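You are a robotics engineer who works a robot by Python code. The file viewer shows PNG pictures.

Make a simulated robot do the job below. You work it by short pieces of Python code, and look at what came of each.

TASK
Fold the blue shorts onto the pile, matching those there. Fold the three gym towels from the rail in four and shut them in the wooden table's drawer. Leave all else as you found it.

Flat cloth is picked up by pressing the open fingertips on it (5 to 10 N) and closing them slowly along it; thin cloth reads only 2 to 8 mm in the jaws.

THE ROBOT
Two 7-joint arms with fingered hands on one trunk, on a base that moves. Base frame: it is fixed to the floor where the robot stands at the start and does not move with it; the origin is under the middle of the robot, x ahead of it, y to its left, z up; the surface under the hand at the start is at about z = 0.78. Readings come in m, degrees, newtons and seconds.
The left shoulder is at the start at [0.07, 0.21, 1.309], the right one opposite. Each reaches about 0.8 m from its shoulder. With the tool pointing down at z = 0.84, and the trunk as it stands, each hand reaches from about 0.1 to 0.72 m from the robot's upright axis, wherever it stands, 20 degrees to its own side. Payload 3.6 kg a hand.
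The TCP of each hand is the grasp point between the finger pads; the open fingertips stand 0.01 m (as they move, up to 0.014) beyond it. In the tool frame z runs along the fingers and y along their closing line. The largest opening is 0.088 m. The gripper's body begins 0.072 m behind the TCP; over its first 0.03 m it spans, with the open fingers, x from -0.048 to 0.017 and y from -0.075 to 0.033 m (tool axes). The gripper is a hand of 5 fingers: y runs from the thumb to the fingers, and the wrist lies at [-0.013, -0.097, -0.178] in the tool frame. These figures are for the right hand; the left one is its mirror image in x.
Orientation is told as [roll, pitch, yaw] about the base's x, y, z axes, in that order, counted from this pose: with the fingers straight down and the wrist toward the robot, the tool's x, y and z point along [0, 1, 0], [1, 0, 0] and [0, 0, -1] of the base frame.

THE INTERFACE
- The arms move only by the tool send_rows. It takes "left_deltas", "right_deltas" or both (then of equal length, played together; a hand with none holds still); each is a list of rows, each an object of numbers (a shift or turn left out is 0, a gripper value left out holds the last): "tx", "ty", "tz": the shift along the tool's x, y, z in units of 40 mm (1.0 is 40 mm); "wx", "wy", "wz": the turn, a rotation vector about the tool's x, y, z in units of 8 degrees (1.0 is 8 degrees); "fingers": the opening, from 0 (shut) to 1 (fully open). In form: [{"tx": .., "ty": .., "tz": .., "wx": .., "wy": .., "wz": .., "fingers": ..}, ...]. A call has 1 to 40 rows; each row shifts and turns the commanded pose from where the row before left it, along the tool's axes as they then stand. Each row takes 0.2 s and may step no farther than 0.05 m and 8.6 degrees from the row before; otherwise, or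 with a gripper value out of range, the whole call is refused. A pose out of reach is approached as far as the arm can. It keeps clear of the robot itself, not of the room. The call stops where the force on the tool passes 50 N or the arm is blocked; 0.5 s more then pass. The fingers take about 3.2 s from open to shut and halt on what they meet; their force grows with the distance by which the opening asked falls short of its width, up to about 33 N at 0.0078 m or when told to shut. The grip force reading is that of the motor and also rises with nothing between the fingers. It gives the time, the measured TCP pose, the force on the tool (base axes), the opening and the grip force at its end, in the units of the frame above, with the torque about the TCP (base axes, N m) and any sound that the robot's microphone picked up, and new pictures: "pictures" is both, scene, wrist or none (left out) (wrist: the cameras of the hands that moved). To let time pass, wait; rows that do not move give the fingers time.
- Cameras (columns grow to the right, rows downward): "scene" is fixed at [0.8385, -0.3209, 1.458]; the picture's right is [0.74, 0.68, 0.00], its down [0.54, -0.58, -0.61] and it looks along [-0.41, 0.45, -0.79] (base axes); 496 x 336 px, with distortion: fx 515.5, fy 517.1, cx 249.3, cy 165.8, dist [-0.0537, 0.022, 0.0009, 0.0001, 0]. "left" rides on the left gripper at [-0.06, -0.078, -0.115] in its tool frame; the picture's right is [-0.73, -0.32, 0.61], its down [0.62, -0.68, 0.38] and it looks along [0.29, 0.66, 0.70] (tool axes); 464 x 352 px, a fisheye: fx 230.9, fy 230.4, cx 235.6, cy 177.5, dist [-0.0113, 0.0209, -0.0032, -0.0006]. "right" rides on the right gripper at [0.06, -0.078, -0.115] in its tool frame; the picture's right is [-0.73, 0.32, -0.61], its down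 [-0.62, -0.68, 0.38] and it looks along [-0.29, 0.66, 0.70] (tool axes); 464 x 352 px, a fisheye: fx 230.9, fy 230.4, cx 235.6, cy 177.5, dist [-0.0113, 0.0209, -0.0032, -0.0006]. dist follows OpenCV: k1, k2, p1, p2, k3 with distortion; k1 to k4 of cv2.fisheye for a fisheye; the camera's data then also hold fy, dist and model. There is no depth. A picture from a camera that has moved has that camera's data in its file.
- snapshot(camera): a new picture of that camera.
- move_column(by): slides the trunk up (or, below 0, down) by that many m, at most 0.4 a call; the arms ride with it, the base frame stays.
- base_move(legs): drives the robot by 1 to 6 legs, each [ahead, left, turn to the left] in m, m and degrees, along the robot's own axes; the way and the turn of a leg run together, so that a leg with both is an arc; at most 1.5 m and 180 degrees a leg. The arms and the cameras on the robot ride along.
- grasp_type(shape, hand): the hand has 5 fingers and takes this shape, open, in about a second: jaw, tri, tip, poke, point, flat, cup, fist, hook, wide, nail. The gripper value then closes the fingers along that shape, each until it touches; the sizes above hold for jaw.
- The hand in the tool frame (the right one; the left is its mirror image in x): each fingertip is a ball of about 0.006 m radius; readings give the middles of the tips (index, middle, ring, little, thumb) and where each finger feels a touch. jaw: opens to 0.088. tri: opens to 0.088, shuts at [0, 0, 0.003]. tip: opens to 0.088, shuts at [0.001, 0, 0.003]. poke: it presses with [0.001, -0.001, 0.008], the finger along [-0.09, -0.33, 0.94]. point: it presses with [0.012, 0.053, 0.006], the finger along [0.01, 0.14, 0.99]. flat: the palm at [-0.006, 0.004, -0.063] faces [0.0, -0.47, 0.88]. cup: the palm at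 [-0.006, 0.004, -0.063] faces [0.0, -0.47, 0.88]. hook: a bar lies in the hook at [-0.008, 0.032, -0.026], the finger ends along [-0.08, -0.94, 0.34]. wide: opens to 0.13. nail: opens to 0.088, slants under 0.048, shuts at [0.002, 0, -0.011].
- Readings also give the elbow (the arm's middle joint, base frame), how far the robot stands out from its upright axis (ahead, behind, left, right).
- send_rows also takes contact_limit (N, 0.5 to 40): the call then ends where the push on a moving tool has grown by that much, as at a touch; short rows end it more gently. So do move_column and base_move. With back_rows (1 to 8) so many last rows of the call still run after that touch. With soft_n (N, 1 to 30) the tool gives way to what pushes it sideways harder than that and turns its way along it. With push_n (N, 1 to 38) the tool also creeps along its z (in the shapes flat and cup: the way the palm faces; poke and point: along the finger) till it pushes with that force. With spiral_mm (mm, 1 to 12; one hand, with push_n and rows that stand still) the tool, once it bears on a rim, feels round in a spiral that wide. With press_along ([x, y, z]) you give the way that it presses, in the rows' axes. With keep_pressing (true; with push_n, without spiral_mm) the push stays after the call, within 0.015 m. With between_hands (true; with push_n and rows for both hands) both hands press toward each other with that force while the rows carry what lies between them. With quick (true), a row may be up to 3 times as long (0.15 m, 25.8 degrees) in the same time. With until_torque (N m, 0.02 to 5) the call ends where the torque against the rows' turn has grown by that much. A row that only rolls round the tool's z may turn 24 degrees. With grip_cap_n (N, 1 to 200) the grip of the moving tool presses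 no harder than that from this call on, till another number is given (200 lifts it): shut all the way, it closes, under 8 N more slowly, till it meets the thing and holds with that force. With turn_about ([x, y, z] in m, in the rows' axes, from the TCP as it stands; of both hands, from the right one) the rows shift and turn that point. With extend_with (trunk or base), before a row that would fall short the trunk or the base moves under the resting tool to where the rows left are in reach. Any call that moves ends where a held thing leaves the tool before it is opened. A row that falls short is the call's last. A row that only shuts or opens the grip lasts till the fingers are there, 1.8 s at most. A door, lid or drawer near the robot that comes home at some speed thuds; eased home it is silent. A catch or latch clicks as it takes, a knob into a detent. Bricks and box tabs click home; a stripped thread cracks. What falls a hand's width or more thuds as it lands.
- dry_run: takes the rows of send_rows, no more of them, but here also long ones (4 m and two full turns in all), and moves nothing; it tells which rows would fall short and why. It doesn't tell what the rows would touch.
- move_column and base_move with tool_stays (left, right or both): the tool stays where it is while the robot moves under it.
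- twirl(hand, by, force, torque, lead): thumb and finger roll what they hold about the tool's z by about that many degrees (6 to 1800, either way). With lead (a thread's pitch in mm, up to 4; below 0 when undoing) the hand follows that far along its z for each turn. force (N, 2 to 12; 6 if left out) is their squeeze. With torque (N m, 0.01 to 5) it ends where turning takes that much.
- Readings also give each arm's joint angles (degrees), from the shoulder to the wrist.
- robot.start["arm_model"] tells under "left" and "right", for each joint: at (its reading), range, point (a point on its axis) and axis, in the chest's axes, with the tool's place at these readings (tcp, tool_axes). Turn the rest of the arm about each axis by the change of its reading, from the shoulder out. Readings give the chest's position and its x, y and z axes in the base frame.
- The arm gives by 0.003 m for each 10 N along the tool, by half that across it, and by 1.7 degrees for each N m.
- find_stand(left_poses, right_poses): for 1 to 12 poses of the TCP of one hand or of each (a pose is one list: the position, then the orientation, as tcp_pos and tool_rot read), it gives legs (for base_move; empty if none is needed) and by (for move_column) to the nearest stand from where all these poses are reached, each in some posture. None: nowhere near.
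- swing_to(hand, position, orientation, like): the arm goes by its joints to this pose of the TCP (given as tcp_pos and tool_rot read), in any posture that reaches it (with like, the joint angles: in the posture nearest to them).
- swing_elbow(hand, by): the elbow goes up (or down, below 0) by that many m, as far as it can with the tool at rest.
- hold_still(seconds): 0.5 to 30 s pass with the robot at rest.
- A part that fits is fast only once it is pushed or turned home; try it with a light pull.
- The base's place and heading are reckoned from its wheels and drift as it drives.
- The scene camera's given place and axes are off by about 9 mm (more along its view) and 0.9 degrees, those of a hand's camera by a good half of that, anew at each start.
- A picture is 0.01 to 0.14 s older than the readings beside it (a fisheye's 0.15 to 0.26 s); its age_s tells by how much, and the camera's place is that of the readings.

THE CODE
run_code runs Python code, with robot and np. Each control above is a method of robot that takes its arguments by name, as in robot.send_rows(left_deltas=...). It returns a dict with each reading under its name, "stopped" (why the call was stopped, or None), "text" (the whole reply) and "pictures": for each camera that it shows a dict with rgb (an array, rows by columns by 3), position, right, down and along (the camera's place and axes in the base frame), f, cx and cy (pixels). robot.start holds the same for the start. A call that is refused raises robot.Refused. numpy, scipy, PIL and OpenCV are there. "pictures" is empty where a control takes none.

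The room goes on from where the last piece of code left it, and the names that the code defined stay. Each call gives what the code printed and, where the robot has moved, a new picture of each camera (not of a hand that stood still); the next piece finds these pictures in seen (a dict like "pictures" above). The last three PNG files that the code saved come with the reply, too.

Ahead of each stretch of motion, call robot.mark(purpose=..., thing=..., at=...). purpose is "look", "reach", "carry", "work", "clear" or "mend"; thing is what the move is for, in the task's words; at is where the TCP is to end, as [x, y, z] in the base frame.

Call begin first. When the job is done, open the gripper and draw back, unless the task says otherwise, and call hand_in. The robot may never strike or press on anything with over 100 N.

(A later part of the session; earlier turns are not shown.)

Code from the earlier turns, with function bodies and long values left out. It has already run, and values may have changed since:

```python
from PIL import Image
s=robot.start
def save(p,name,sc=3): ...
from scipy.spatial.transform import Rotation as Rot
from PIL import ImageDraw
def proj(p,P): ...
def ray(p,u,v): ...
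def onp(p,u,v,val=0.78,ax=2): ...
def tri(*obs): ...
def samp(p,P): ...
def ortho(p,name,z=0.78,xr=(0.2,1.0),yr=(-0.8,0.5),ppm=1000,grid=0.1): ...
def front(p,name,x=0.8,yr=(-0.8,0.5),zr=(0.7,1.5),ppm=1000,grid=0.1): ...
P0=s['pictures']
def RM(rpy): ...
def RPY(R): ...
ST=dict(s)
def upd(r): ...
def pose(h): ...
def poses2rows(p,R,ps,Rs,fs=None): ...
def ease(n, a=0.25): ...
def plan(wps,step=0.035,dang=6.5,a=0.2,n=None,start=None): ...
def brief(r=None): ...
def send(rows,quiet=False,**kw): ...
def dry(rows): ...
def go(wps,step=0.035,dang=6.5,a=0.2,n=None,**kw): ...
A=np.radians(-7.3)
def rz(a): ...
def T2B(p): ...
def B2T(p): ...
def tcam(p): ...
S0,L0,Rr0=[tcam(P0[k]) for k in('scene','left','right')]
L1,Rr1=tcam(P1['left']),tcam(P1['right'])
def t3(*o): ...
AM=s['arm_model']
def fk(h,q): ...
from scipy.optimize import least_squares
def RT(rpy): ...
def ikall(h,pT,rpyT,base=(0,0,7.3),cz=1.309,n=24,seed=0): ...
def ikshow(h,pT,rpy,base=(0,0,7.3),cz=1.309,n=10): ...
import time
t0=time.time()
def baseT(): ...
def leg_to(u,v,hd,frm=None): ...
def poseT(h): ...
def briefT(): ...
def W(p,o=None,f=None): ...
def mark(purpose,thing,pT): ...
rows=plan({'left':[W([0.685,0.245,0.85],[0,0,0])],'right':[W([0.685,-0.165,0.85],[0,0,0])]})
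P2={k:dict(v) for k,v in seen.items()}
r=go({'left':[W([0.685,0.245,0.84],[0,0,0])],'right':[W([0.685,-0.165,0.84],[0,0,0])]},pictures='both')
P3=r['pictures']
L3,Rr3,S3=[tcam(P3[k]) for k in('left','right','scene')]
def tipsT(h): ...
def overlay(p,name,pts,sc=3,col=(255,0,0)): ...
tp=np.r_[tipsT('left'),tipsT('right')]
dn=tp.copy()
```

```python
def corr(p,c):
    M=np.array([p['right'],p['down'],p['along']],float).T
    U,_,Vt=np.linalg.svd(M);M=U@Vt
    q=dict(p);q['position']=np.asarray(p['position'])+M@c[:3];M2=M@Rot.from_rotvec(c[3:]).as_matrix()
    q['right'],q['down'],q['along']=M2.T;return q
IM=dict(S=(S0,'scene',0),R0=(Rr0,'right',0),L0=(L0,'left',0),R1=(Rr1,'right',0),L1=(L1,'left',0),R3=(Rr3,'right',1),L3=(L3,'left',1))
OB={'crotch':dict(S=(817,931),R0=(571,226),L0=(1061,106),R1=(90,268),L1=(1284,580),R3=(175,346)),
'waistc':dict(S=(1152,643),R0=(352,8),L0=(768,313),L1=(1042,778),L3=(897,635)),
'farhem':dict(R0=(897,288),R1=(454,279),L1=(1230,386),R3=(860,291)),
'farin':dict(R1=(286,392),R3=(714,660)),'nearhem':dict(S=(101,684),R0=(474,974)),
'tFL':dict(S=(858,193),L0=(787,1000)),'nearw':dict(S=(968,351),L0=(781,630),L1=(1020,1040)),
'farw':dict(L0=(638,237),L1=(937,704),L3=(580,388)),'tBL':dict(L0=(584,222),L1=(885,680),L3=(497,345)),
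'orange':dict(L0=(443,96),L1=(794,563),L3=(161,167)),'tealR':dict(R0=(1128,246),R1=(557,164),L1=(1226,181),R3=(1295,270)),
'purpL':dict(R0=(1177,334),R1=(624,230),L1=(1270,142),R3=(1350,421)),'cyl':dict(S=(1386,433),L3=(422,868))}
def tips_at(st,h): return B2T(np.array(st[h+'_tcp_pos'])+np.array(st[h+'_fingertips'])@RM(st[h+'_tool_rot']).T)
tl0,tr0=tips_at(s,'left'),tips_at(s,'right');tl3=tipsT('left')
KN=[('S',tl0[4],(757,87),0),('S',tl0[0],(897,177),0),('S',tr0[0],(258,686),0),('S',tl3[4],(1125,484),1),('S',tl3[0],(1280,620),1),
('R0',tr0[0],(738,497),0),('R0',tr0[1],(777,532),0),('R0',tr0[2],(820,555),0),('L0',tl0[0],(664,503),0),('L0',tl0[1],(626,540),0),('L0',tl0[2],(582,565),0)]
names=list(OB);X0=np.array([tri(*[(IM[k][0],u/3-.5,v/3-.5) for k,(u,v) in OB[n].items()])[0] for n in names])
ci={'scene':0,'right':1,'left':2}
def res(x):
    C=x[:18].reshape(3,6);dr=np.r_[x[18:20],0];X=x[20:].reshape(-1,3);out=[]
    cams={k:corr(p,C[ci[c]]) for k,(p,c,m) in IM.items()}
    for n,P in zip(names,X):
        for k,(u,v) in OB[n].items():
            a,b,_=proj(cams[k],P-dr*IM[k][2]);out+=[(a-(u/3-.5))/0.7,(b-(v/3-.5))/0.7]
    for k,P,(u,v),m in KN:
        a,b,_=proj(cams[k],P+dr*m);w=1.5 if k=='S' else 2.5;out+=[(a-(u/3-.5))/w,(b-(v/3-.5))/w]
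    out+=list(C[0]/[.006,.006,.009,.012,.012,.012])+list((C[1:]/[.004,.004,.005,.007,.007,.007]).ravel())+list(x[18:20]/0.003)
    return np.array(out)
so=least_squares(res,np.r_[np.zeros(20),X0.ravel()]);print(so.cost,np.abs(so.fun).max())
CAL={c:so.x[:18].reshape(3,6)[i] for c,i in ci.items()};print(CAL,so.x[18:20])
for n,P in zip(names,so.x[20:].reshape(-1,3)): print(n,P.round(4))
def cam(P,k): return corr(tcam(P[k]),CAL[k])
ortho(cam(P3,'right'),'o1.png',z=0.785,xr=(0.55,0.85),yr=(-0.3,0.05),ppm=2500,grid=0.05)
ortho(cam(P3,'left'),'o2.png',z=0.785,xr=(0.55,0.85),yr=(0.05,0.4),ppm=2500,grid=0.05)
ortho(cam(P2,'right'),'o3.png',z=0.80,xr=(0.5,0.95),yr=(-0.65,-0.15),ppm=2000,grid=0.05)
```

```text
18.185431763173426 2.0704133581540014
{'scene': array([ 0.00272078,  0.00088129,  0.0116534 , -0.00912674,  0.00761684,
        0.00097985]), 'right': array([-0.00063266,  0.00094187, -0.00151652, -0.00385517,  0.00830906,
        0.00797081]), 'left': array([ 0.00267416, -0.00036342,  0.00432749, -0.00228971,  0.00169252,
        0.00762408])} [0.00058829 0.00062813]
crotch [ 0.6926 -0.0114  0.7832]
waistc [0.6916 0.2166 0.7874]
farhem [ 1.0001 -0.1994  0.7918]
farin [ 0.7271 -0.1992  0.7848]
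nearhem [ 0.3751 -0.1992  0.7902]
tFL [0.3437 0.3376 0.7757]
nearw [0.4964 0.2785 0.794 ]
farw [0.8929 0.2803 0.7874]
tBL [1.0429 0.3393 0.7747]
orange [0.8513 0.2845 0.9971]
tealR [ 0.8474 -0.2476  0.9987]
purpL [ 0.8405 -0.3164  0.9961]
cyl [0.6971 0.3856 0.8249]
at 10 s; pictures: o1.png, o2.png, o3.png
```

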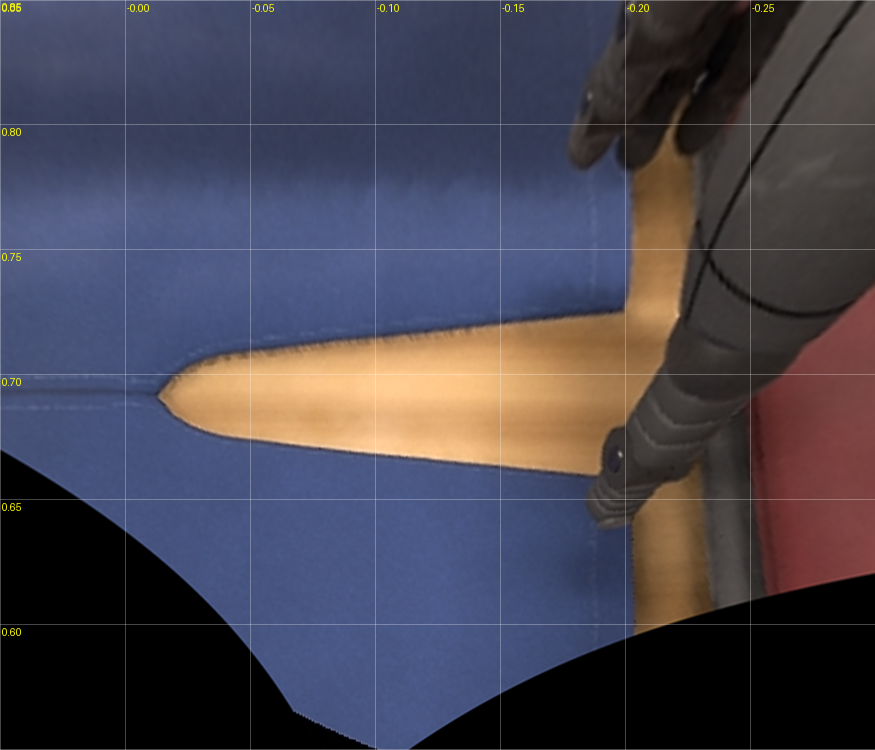

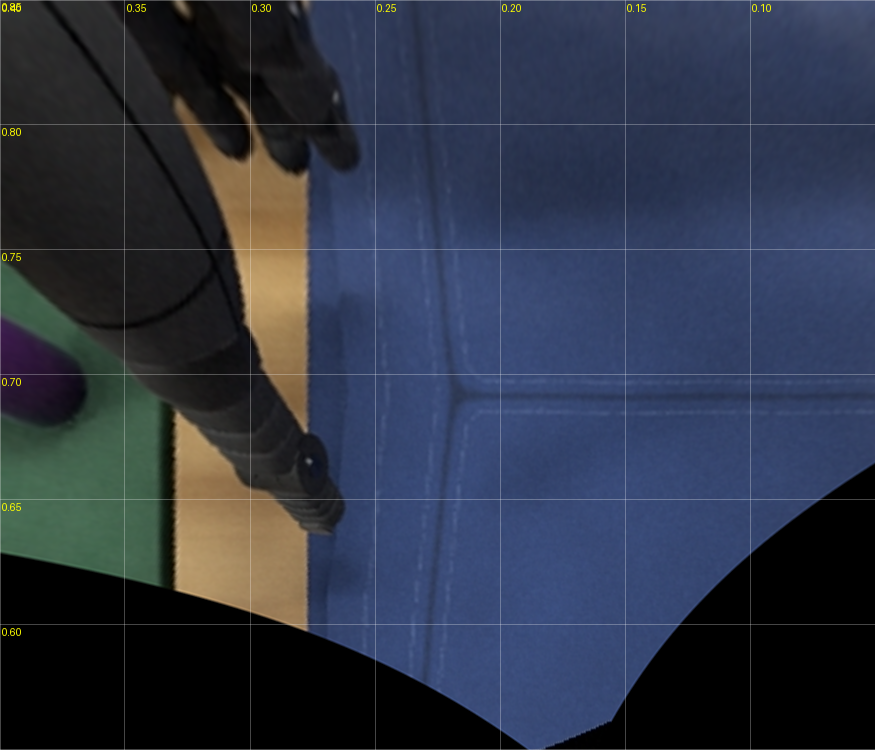

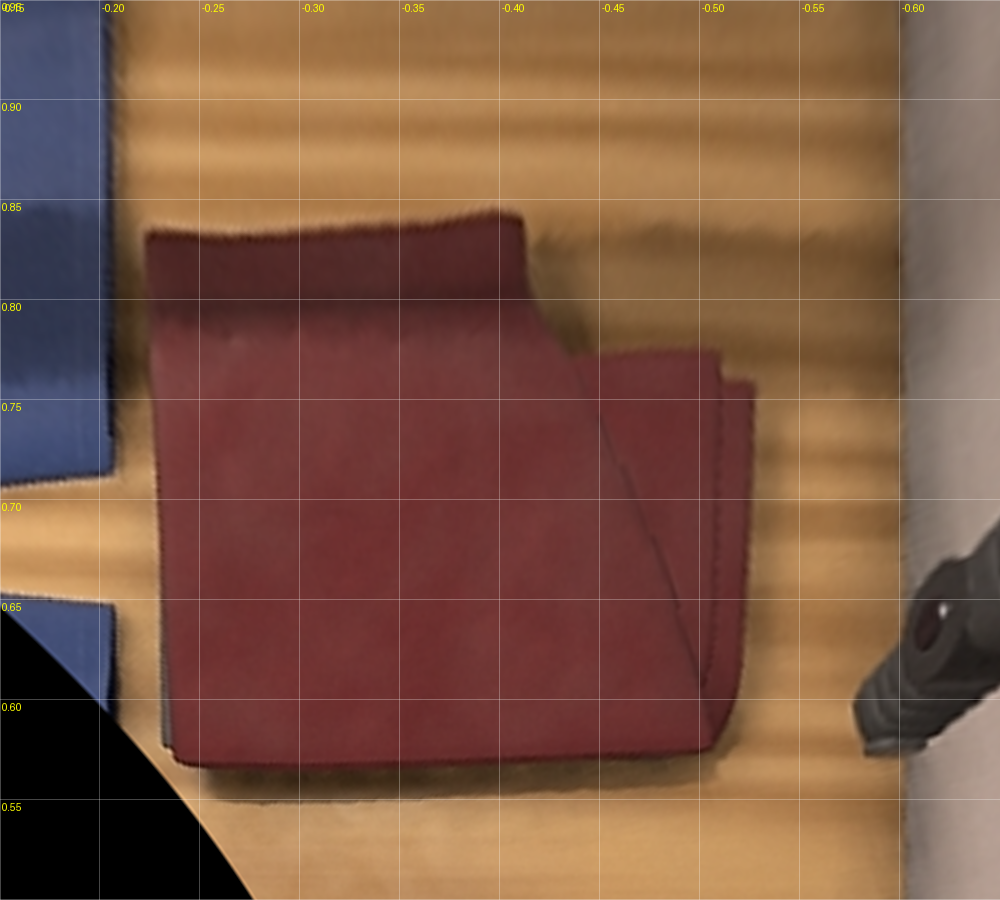

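```python
mark('reach','the blue shorts',[0.692,-0.16,0.785])
r=upd(robot.grasp_type(shape='wide',hand='right'));print(ST['right_fingertips'],ST['right_width'])
zt=max(t[2] for t in ST['right_fingertips']);print(zt)
zr=0.783+0.006+zt;zl=0.785+0.006+0.003
r=go({'left':[W([0.692,0.247,zl+0.01],[0,0,0])],'right':[W([0.692,-0.16,zr+0.01],[0,0,0])]},step=0.015,quiet=True)
r=send({'left_deltas':[{'tz':0.1}]*6,'right_deltas':[{'tz':0.1}]*6},contact_limit=3.5,pictures='both');briefT()
print(tipsT('left').round(4),tipsT('right').round(4))
```

```text
[[0.0054, 0.0707, -0.011], [-0.0088, 0.0698, -0.0102], [-0.024, 0.0694, -0.0129], [-0.0379, 0.0633, -0.0291], [-0.0009, -0.0702, -0.0112]] 0.1284
-0.0102
t 13.8 stopped: stopped in row 6 (left hand): the force on the tool changed by as much as was asked; the commanded pose now lies on the row's line, as far along as the tool got base [0.1178, 0.0031, -7.3] chest z 1.3087
  left [0.7181, 0.1568, 0.7916] [0.2, -0.2, -7.4] F [-0.1, -0.1, 2.1] w 0.0878 gf 0.1 J [46.0, 36.1, -82.2, 67.5, 23.3, -35.1, 63.9] el [0.425, 0.332, 1.128]
  right [0.6663, -0.2466, 0.7761] [0.0, -0.1, -7.3] F [1.3, -0.5, 1.3] w 0.13 gf 0.1 J [27.0, 19.6, -43.1, 63.3, 10.2, -42.7, 38.5] el [0.301, -0.319, 1.055]
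  | left joints allow a turn about the tool's z of: [20.0, -80.0]
  | right joints allow a turn about the tool's z of: [70.0, -30.0]
  | stopped in row 6 (left hand): the force on the tool changed by as much as was asked; the commanded pose now lies on the row's line, as far along as the tool got
  T base [0.116 0.018 0.   ] out [0.66, 0.27, 0.44, 0.37]
  T left [0.6924 0.2468 0.7916] [ 0.2 -0.2 -0.1] elbow [0.379 0.383 1.128]
  T right [ 0.6922 -0.1599  0.7761] [ 0.  -0.1 -0. ] elbow [ 0.339 -0.278  1.055]
[[0.7421 0.2416 0.7898]
 [0.743  0.2555 0.7887]
 [0.7425 0.2694 0.7919]
 [0.7398 0.2823 0.8078]
 [0.6407 0.2473 0.7911]] [[ 0.7621 -0.155   0.7871]
 [ 0.7627 -0.1693  0.7886]
 [ 0.7635 -0.1829  0.7904]
 [ 0.7585 -0.1978  0.8077]
 [ 0.6213 -0.1596  0.7893]]
at 14 s; pictures: scene, right, left
```

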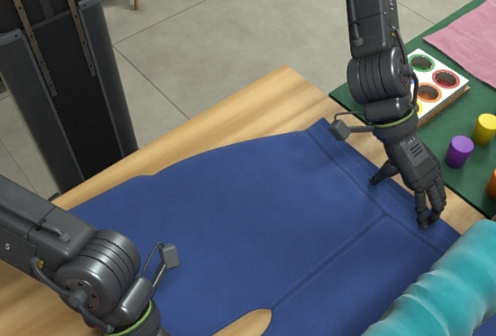

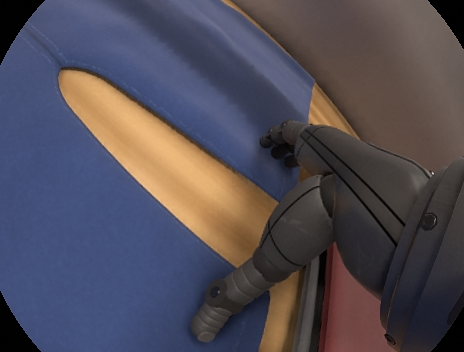

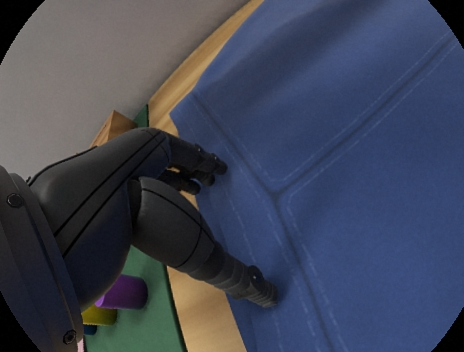

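```python
mark('reach','the blue shorts',[0.692,-0.16,0.79])
N=26
Lr=[{} for _ in range(3)];Rw=[{} for _ in range(3)]
for i in range(1,N+1):
    f=1-i/N
    Rw.append({'fingers':f,'tz':(-0.011/8/0.04 if 2<=i<=9 else 0)})
    Lr.append({'fingers':min(1,f*0.13/0.088)})
Lr+=[{'fingers':0}]*2;Rw+=[{'fingers':0}]*2
r=send({'left_deltas':Lr,'right_deltas':Rw},push_n=7,pictures='both');briefT()
print(tipsT('left').round(4),tipsT('right').round(4))
save(r['pictures']['right'],'r.png');save(r['pictures']['left'],'l.png');save(r['pictures']['scene'],'s.png')
```

```text
t 28.6 stopped: None base [0.1178, 0.0031, -7.3] chest z 1.3088
  left [0.7183, 0.1572, 0.7917] [0.2, -0.3, -7.3] F [1.1, 1.0, 6.3] w 0.0073 gf 32.7 J [45.8, 35.8, -81.7, 66.8, 23.6, -34.8, 63.2] el [0.425, 0.331, 1.127]
  right [0.6659, -0.2464, 0.7912] [0.3, -0.1, -7.3] F [-0.9, -1.2, 8.9] w 0.0056 gf 33.1 J [26.8, 20.7, -42.3, 66.8, 11.5, -45.4, 37.8] el [0.299, -0.325, 1.056]
  | left_mean force: [0.59, -0.25, 6.9]
  | right_mean force: [0.5, 0.25, 6.74]
  | left joints allow a turn about the tool's z of: [20.0, -80.0]
  | right joints allow a turn about the tool's z of: [80.0, -70.0]
  T base [0.116 0.018 0.   ] out [0.62, 0.27, 0.44, 0.38]
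  T left [0.6925 0.2472 0.7917] [ 0.2 -0.3 -0. ] elbow [0.379 0.382 1.127]
  T right [ 0.6918 -0.1598  0.7912] [ 0.3 -0.1 -0. ] elbow [ 0.338 -0.284  1.056]
[[0.7034 0.242  0.7888]
 [0.7037 0.2551 0.7889]
 [0.6975 0.2709 0.7906]
 [0.6989 0.2828 0.8019]
 [0.6894 0.2458 0.7916]] [[ 0.7008 -0.1548  0.7891]
 [ 0.7005 -0.1667  0.7885]
 [ 0.6957 -0.1823  0.7906]
 [ 0.6972 -0.1954  0.8003]
 [ 0.6882 -0.1573  0.7912]]
at 29 s; pictures: scene, right, left, r.png, l.png, s.png
```

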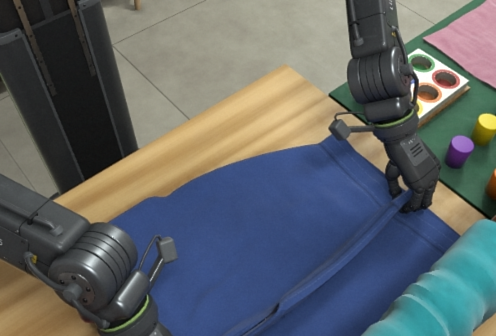

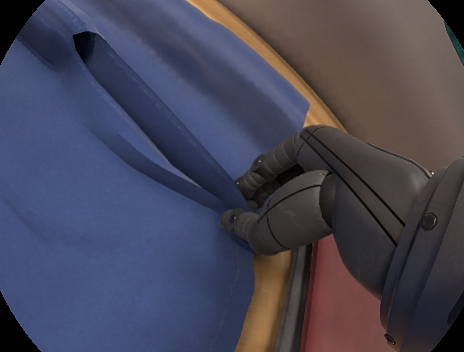

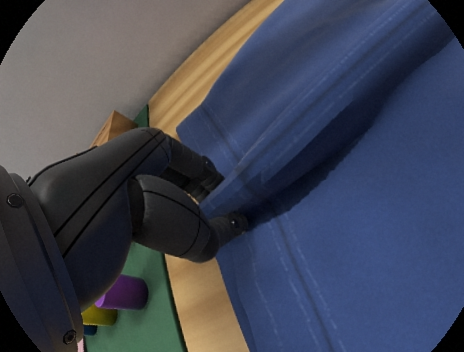

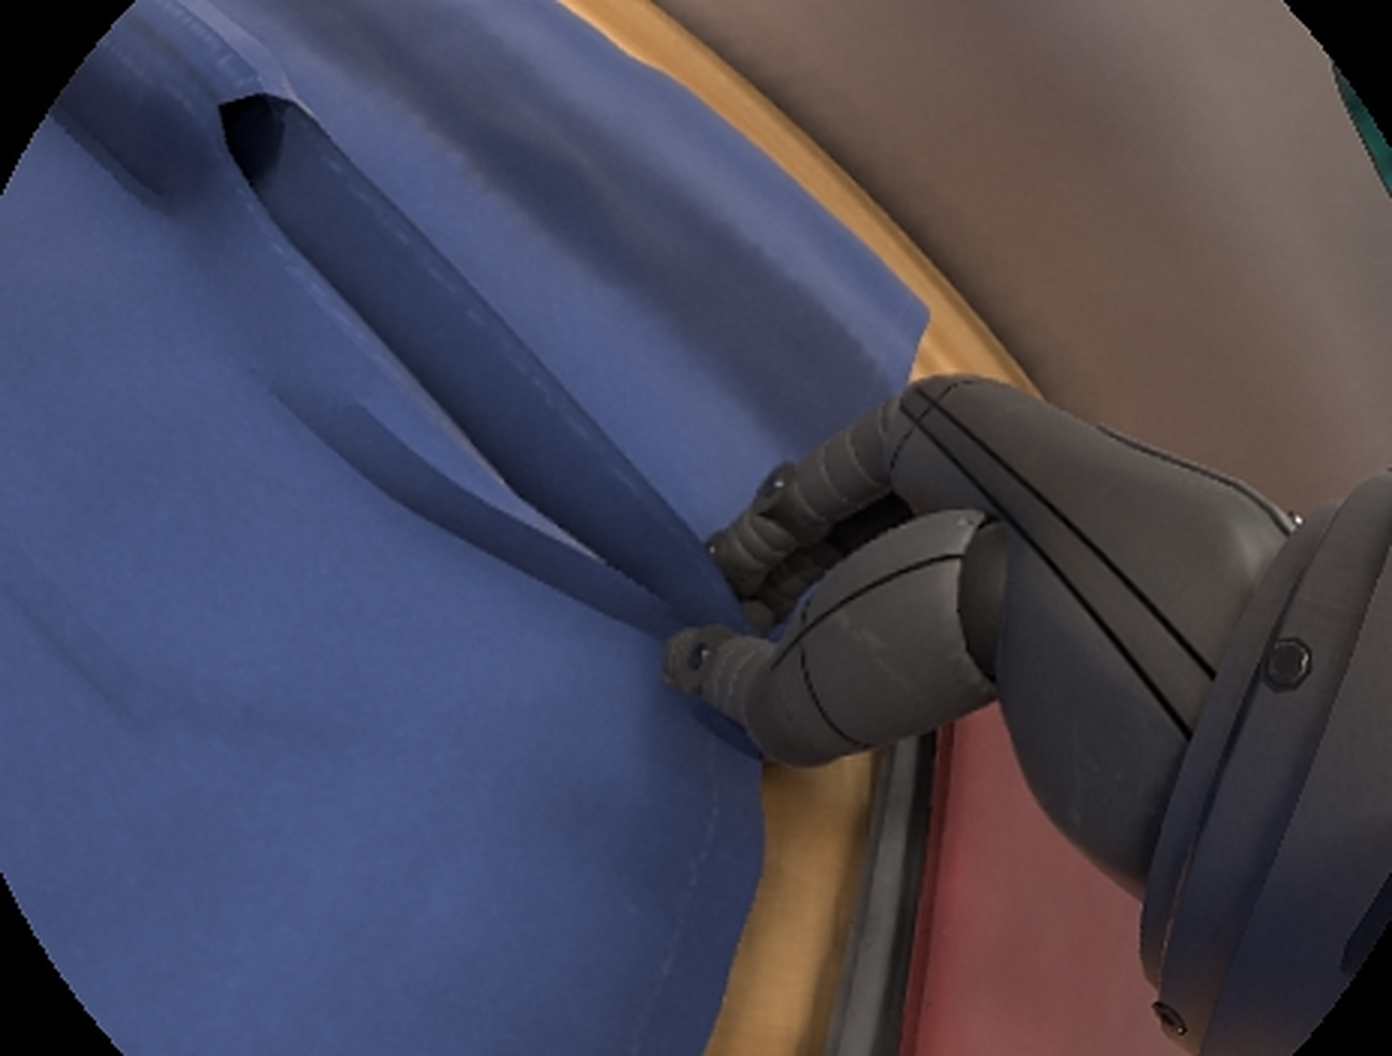

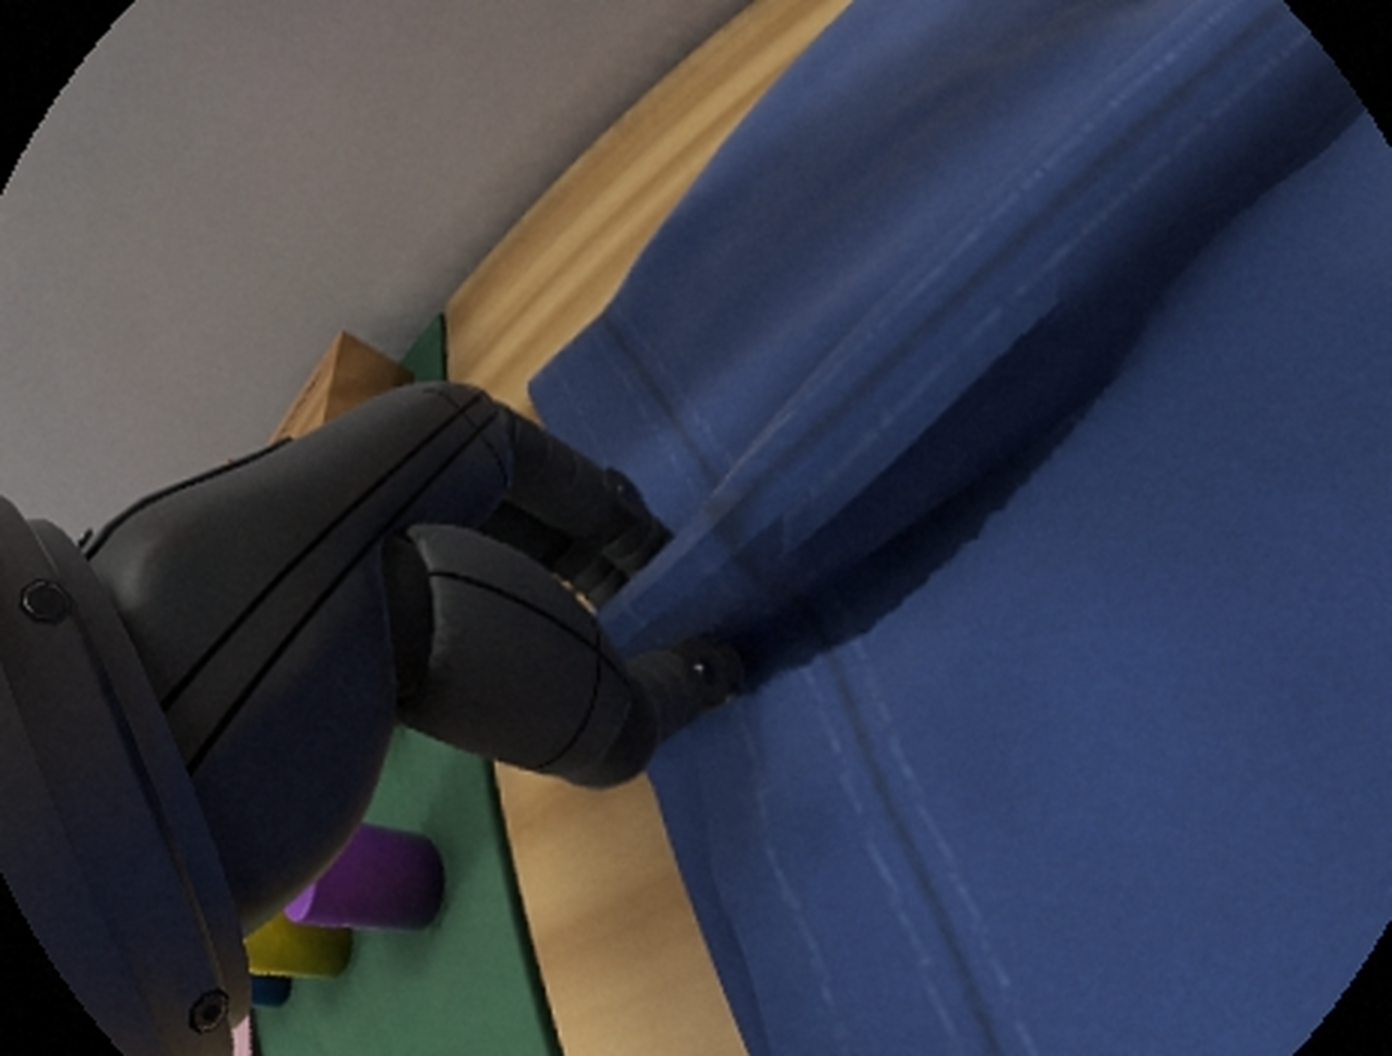

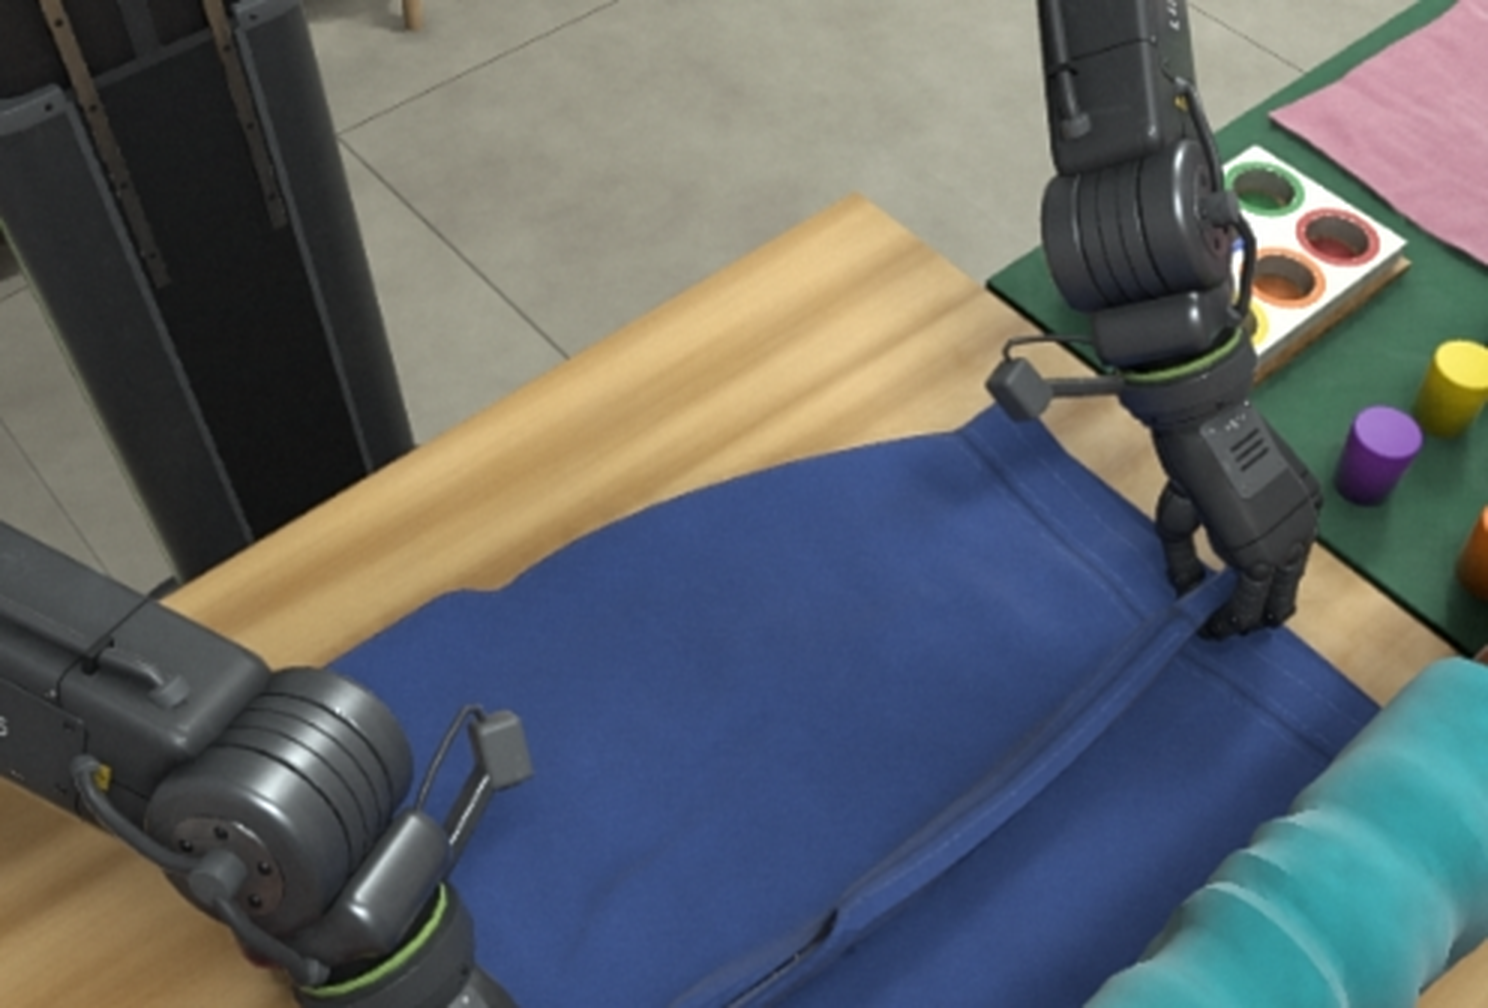

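```python
mark('work','the blue shorts',[0.74,-0.16,1.075])
rows=plan({'left':[W([0.695,0.247,0.88],[0,0,0]),W([0.74,0.247,1.09],[0,-20,0])],'right':[W([0.695,-0.16,0.87],[0,0,0]),W([0.74,-0.16,1.075],[0,-20,0])]},step=0.022,a=0.3)
print(len(rows['left_deltas']))
r=send(rows,pictures='both');briefT()
save(r['pictures']['right'],'r.png',2);save(r['pictures']['left'],'l.png',2);save(r['pictures']['scene'],'s.png',2)
```

```text
18
t 32.7 stopped: None base [0.1178, 0.0031, -7.3] chest z 1.3094
  left [0.7673, 0.1499, 1.086] [0.2, -19.3, -7.4] F [-0.6, 0.2, -0.9] w 0.0013 gf 33.4 J [63.3, 53.7, -71.0, 104.6, 26.4, -57.1, 62.7] el [0.428, 0.406, 1.226]
  right [0.7155, -0.2524, 1.0714] [-0.2, -19.9, -7.1] F [0.5, 1.5, -1.5] w 0.0 gf 33.1 J [36.1, 30.1, -34.2, 104.1, 11.4, -69.7, 39.0] el [0.321, -0.378, 1.102]
  | left joints allow a turn about the tool's z of: [40.0, -30.0]
  | right joints allow a turn about the tool's z of: [20.0, -140.0]
  T base [0.116 0.018 0.   ] out [0.66, 0.27, 0.51, 0.43]
  T left [0.742  0.2462 1.086 ] [  0.2 -19.3  -0.1] elbow [0.373 0.457 1.226]
  T right [ 0.7418 -0.1594  1.0714] [ -0.2 -19.9   0.2] elbow [ 0.366 -0.334  1.102]
at 33 s; pictures: scene, right, left, r.png, l.png, s.png
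```

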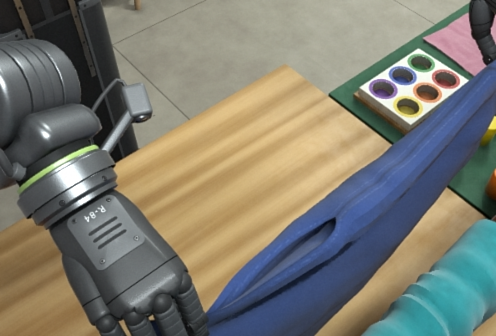

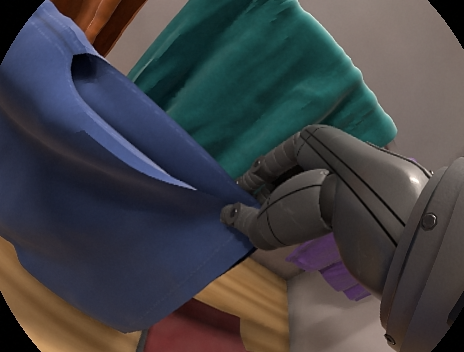

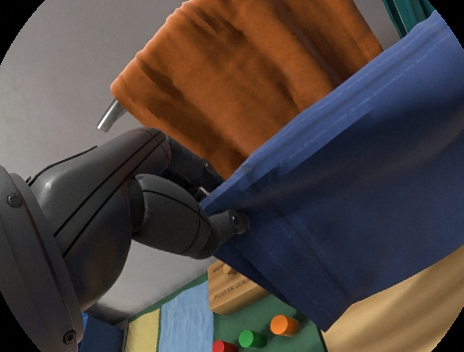

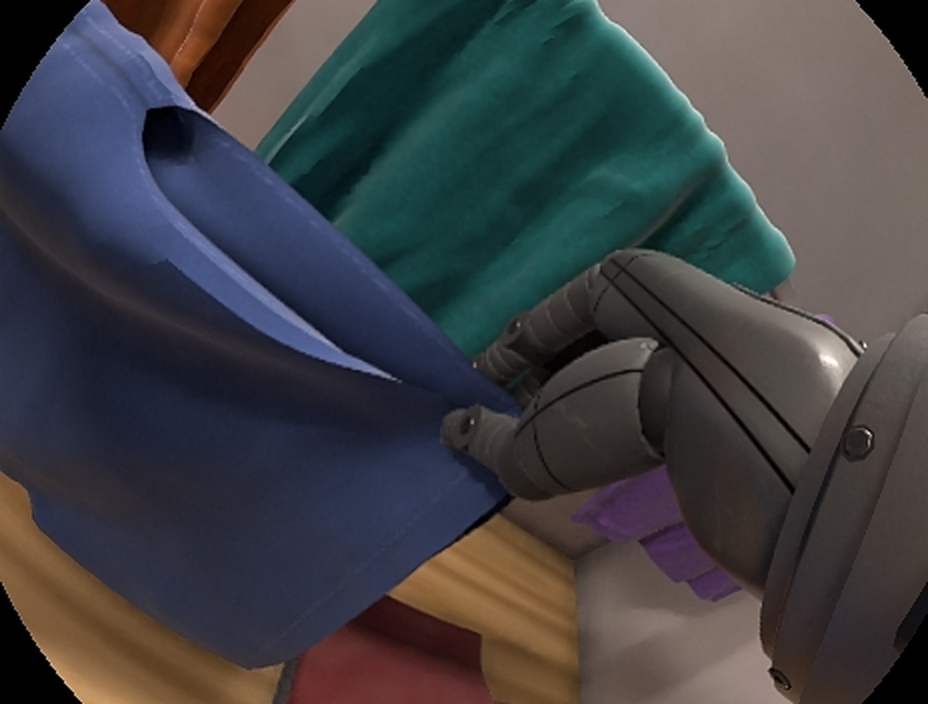

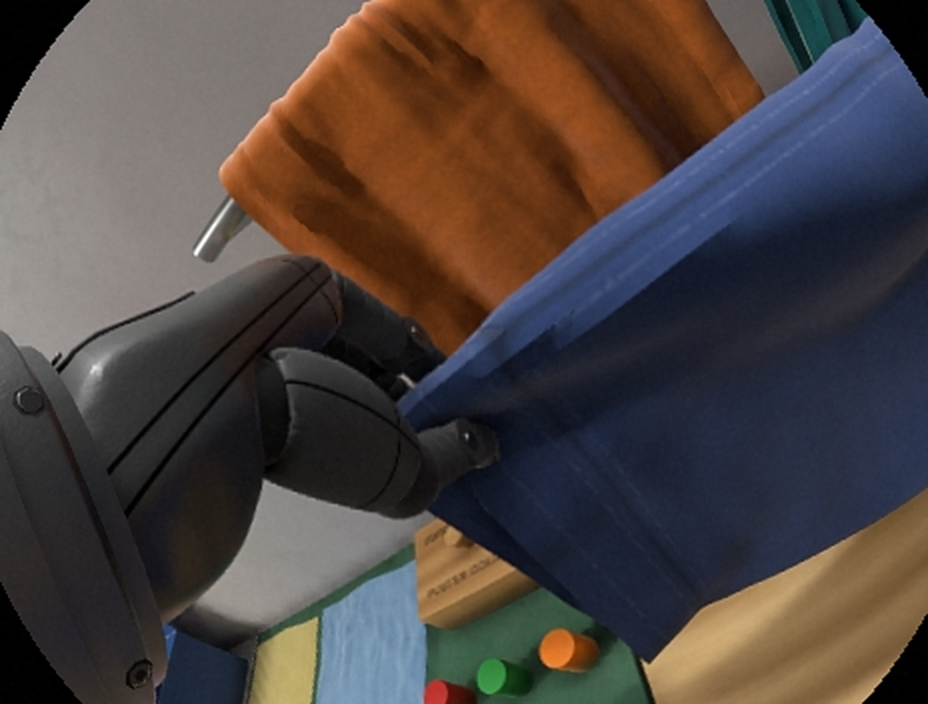

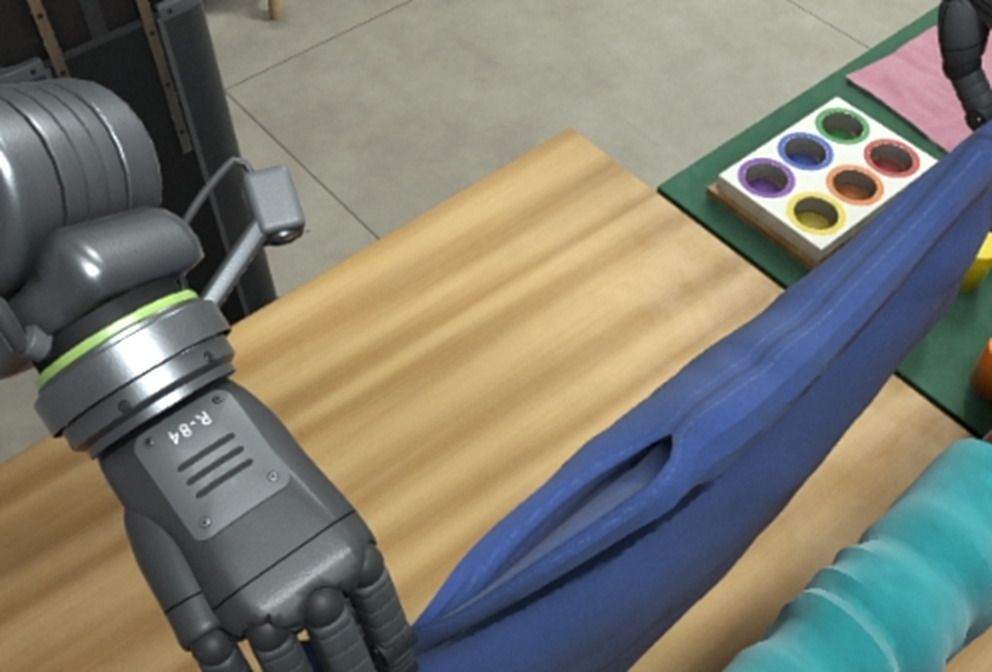

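```python
mark('work','the blue shorts',[0.45,-0.16,0.806])
rows=plan({'left':[W([0.715,0.247,1.035],[0,-20,0]),W([0.57,0.247,0.895],[0,-28,0]),W([0.452,0.247,0.806],[0,-38,0])],
 'right':[W([0.715,-0.16,1.025],[0,-20,0]),W([0.565,-0.16,0.89],[0,-28,0]),W([0.44,-0.16,0.806],[0,-38,0])]},step=0.02,a=0.25)
print(len(rows['left_deltas']));d=dry(rows)
if 'every row is in reach' in d['text']:
    r=send(rows,pictures='both');briefT()
    save(r['pictures']['right'],'r.png',2);save(r['pictures']['left'],'l.png',2);ortho(cam(r['pictures'],'scene'),'o.png',z=0.787,xr=(0.25,0.95),yr=(-0.35,0.45),ppm=1300)
```

```text
26
every row is in reach
left fingertips at the last pose, as now bent (base frame): [[0.491, 0.181, 0.808], [0.489, 0.197, 0.806], [0.485, 0.21, 0.806], [0.482, 0.223, 0.814], [0.479, 0.184, 0.803]]
right fingertips at the last pose, as now bent (base frame): [[0.427, -0.209, 0.81], [0.418, -0.223, 0.807], [0.413, -0.236, 0.806], [0.406, -0.247, 0.816], [0.415, -0.209, 0.807]]
t 38.7 stopped: None base [0.1178, 0.0031, -7.3] chest z 1.309
  left [0.4802, 0.1871, 0.8049] [-0.3, -38.3, -7.3] F [0.1, 2.0, 1.2] w 0.001 gf 33.4 J [6.6, 52.2, -84.6, 98.9, -73.0, -70.4, 129.9] el [0.269, 0.42, 1.1]
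  right [0.4145, -0.2132, 0.8066] [-0.1, -37.9, -7.2] F [0.4, 1.0, 1.2] w 0.0 gf 33.0 J [-30.5, 27.3, -32.3, 100.5, -98.9, -38.6, 118.4] el [0.023, -0.327, 1.056]
  | left joints allow a turn about the tool's z of: [90.0, -130.0]
  | right joints allow a turn about the tool's z of: [80.0, -240.0]
  T base [0.116 0.018 0.   ] out [0.36, 0.27, 0.5, 0.41]
  T left [0.4525 0.2466 0.8049] [ -0.3 -38.3  -0. ] elbow [0.213 0.451 1.1  ]
  T right [ 0.4382 -0.1588  0.8066] [ -0.1 -37.9   0.1] elbow [ 0.064 -0.321  1.056]
at 39 s; pictures: scene, right, left, r.png, l.png, o.png
```

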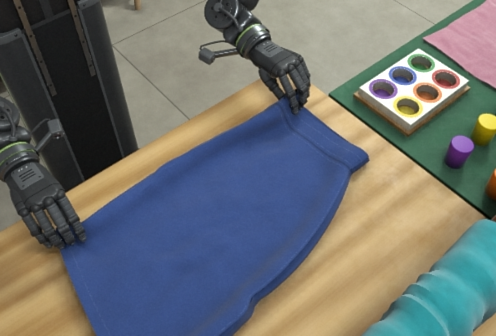

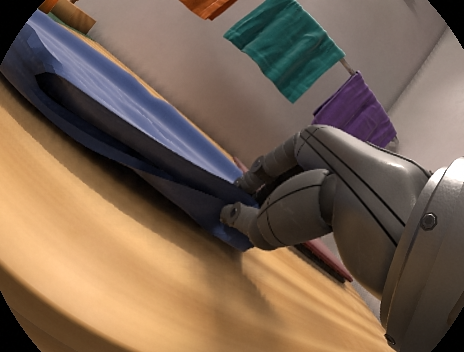

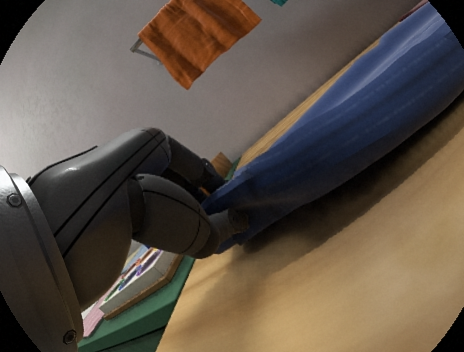

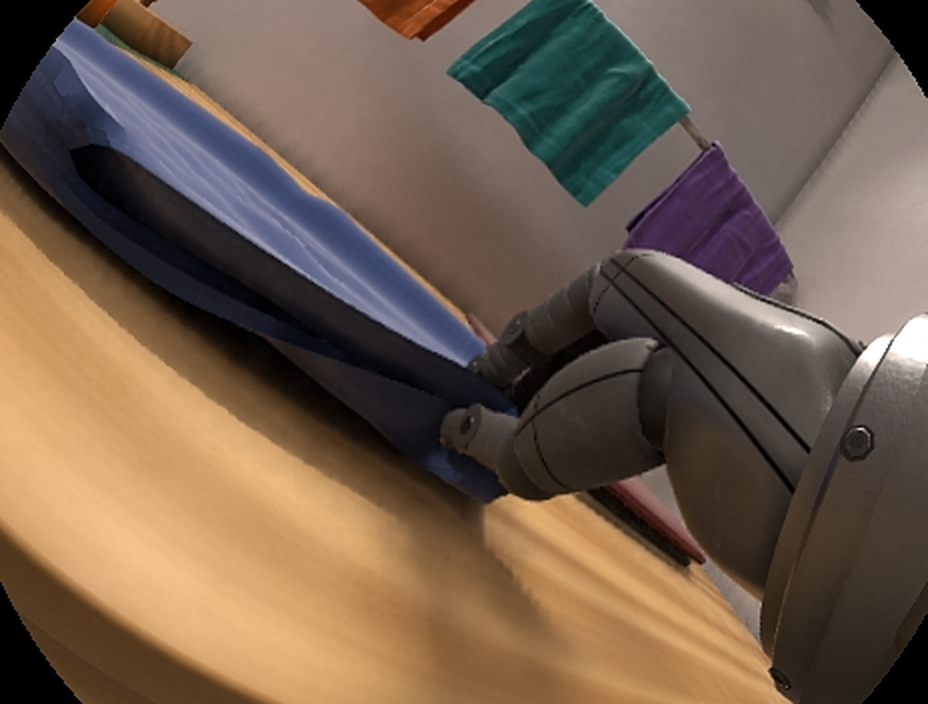

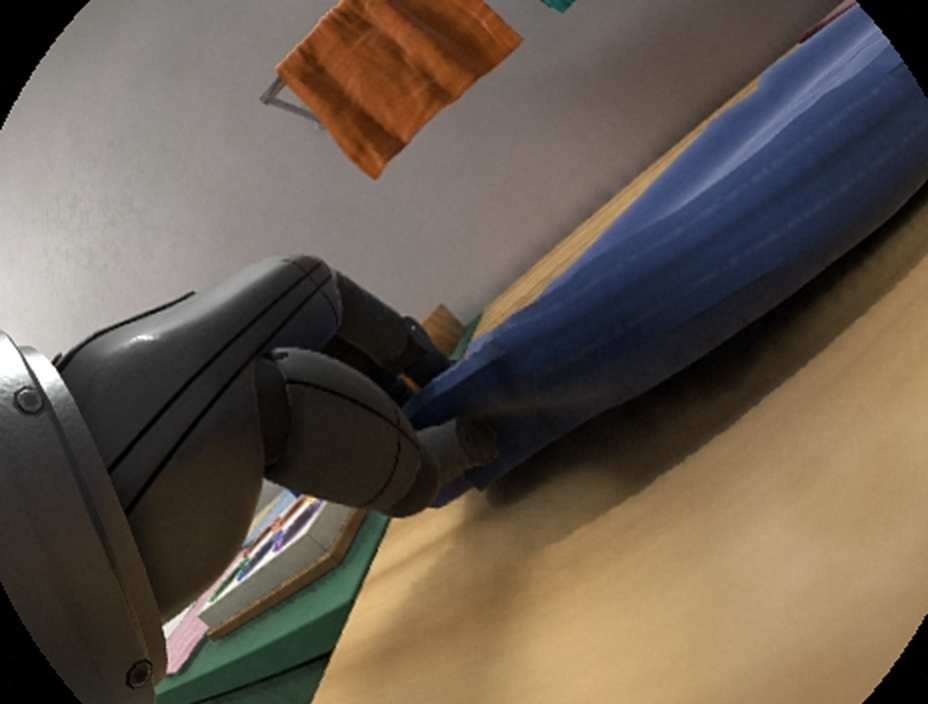

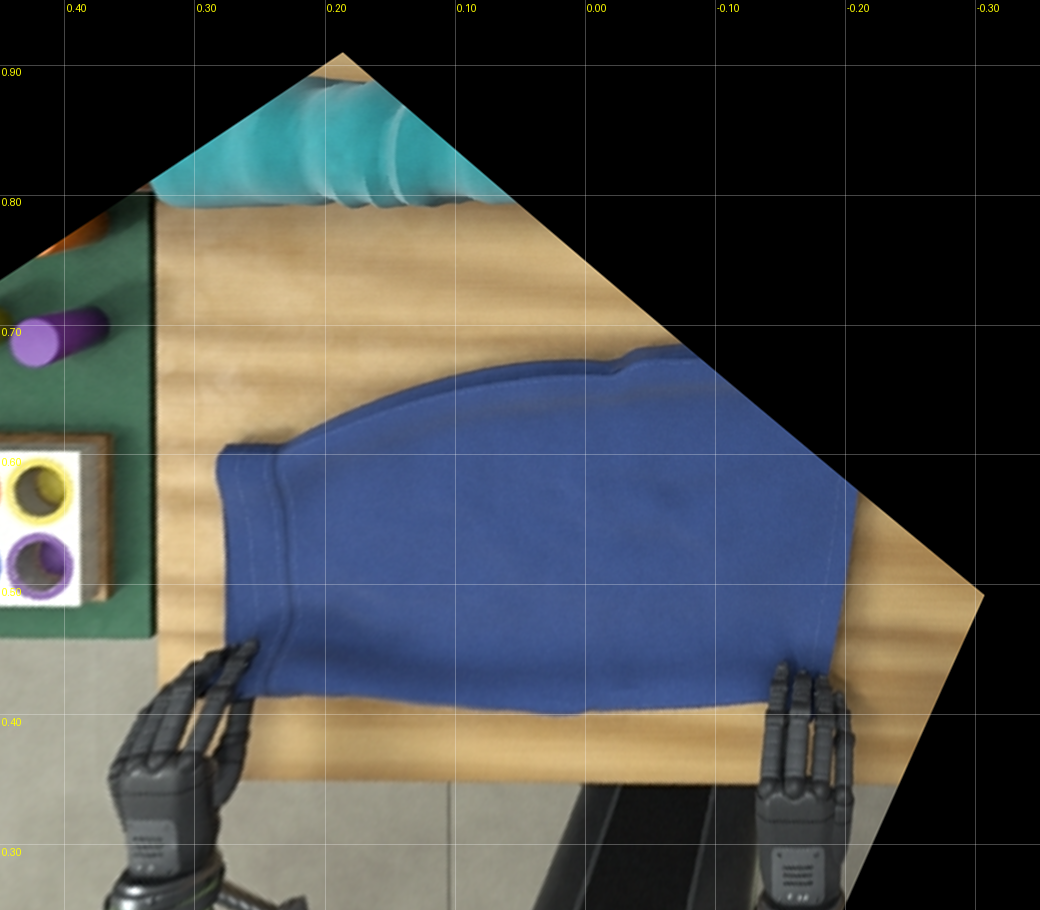

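```python
AX={h:np.array(AM[h]['axis'])/np.linalg.norm(AM[h]['axis'],axis=1)[:,None] for h in AM}
def rod(a,t):
    K=np.array([[0,-a[2],a[1]],[a[2],0,-a[0]],[-a[1],a[0],0]]);return np.eye(3)+np.sin(t)*K+(1-np.cos(t))*K@K
def fkJ(h,q):
    m=AM[h];R=np.eye(3);t=np.zeros(3);pts=np.zeros((7,3));ax=np.zeros((7,3))
    for i in range(7):
        a=AX[h][i];c=np.array(m['point'][i]);pts[i]=R@c+t;ax[i]=R@a
        Q=rod(a,np.radians(q[i]-m['at'][i]));t=t+R@(c-Q@c);R=R@Q
    p=R@np.array(m['tcp'])+t
    return p,R@np.array(m['tool_axes']).T,pts,np.r_[np.cross(ax,p-pts).T*4,ax.T]
def ik1(h,p,R,q,it=40):
    lo,hi=np.array(AM[h]['range']).T;q=np.array(q,float)
    for k in range(it):
        a,B,pts,J=fkJ(h,q);e=np.r_[(p-a)*4,Rot.from_matrix(R@B.T).as_rotvec()]
        x=(2*q-lo-hi)/(hi-lo);g=-x**7*0.08
        w=1/(1+30*np.abs(x)**16);Jw=J*w
        Ji=(w[:,None]*J.T)@np.linalg.inv(Jw@J.T+1e-3*np.eye(6))
        dq=Ji@e+(np.eye(7)-Ji@J)@g*(k<it-6)
        dq*=min(1,0.35/(np.abs(dq).max()+1e-9));q=np.clip(q+np.degrees(dq),lo+1,hi-1)
    a,B,pts,J=fkJ(h,q);e=np.r_[(p-a)*4,Rot.from_matrix(R@B.T).as_rotvec()]
    return q,np.linalg.norm(e),pts[3],np.minimum(q-lo,hi-q).min()
def OR(o): return np.array(o) if np.shape(o)==(3,3) else RM(o)
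def ikT(h,pT,o,base,cz,q=None):
    Rb=rz(np.radians(base[2]));c=np.array([base[0],base[1],cz]);p=Rb.T@(np.array(pT)-c);R=Rb.T@OR(o)
    best=None
    for q0 in([q] if q is not None else [AM[h]['at'],[50,20,-90,70,60,-50,120],[60,0,-120,70,80,-70,150],[40,40,-80,70,90,-40,-40]]):
        qq,e,el,m=ik1(h,p,R,q0)
        sc=m-1000*max(0,e-0.01)
        if best is None or sc>best[0]: best=(sc,qq,e,Rb@el+c,m)
    return best
def tilt(yaw,t,about='v'): return Rot.from_euler('y' if about=='v' else 'x',-t,degrees=True).as_matrix()@RM([0,0,yaw])
for cz in(1.309,1.22):
  for b in[(0.116,0.018,0),(0.116,0.018,20),(0.2,0.0,0),(0.2,0,-15),(0.16,0.1,0),(0.16,0.1,20)]:
    o=[]
    for yaw in(45,60,75,90): o.append(round(ikT('left',[0.435,0.005,0.795],[0,0,yaw],b,cz)[0]))
    o2=[round(ikT('right',[0.64,0.005,0.795],[0,0,yaw],b,cz)[0]) for yaw in(60,75,90)]
    print(cz,b,'L',o,'R',o2)
```

```text
1.309 (0.116, 0.018, 0) L [3, -107, -215, -294] R [40, 37, 31]
1.309 (0.116, 0.018, 20) L [3, -148, -326, -364] R [57, 53, 48]
1.309 (0.2, 0.0, 0) L [7, 1, -174, -358] R [48, 46, 43]
1.309 (0.2, 0, -15) L [6, -24, -212, -408] R [29, 26, 22]
1.309 (0.16, 0.1, 0) L [-113, -216, -251, -321] R [52, 50, 37]
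1.309 (0.16, 0.1, 20) L [-166, -406, -607, -655] R [52, 57, 46]
1.22 (0.116, 0.018, 0) L [-93, -202, -255, -250] R [41, 47, 40]
1.22 (0.116, 0.018, 20) L [-97, -272, -290, -310] R [46, 46, 48]
1.22 (0.2, 0.0, 0) L [2, -122, -305, -491] R [38, 39, 42]
1.22 (0.2, 0, -15) L [1, -170, -365, -569] R [35, 33, 30]
1.22 (0.16, 0.1, 0) L [-193, -223, -292, -389] R [43, 43, 37]
1.22 (0.16, 0.1, 20) L [-267, -472, -576, -586] R [35, 40, 43]
at 39 s; pictures: none, as the robot has not moved
```

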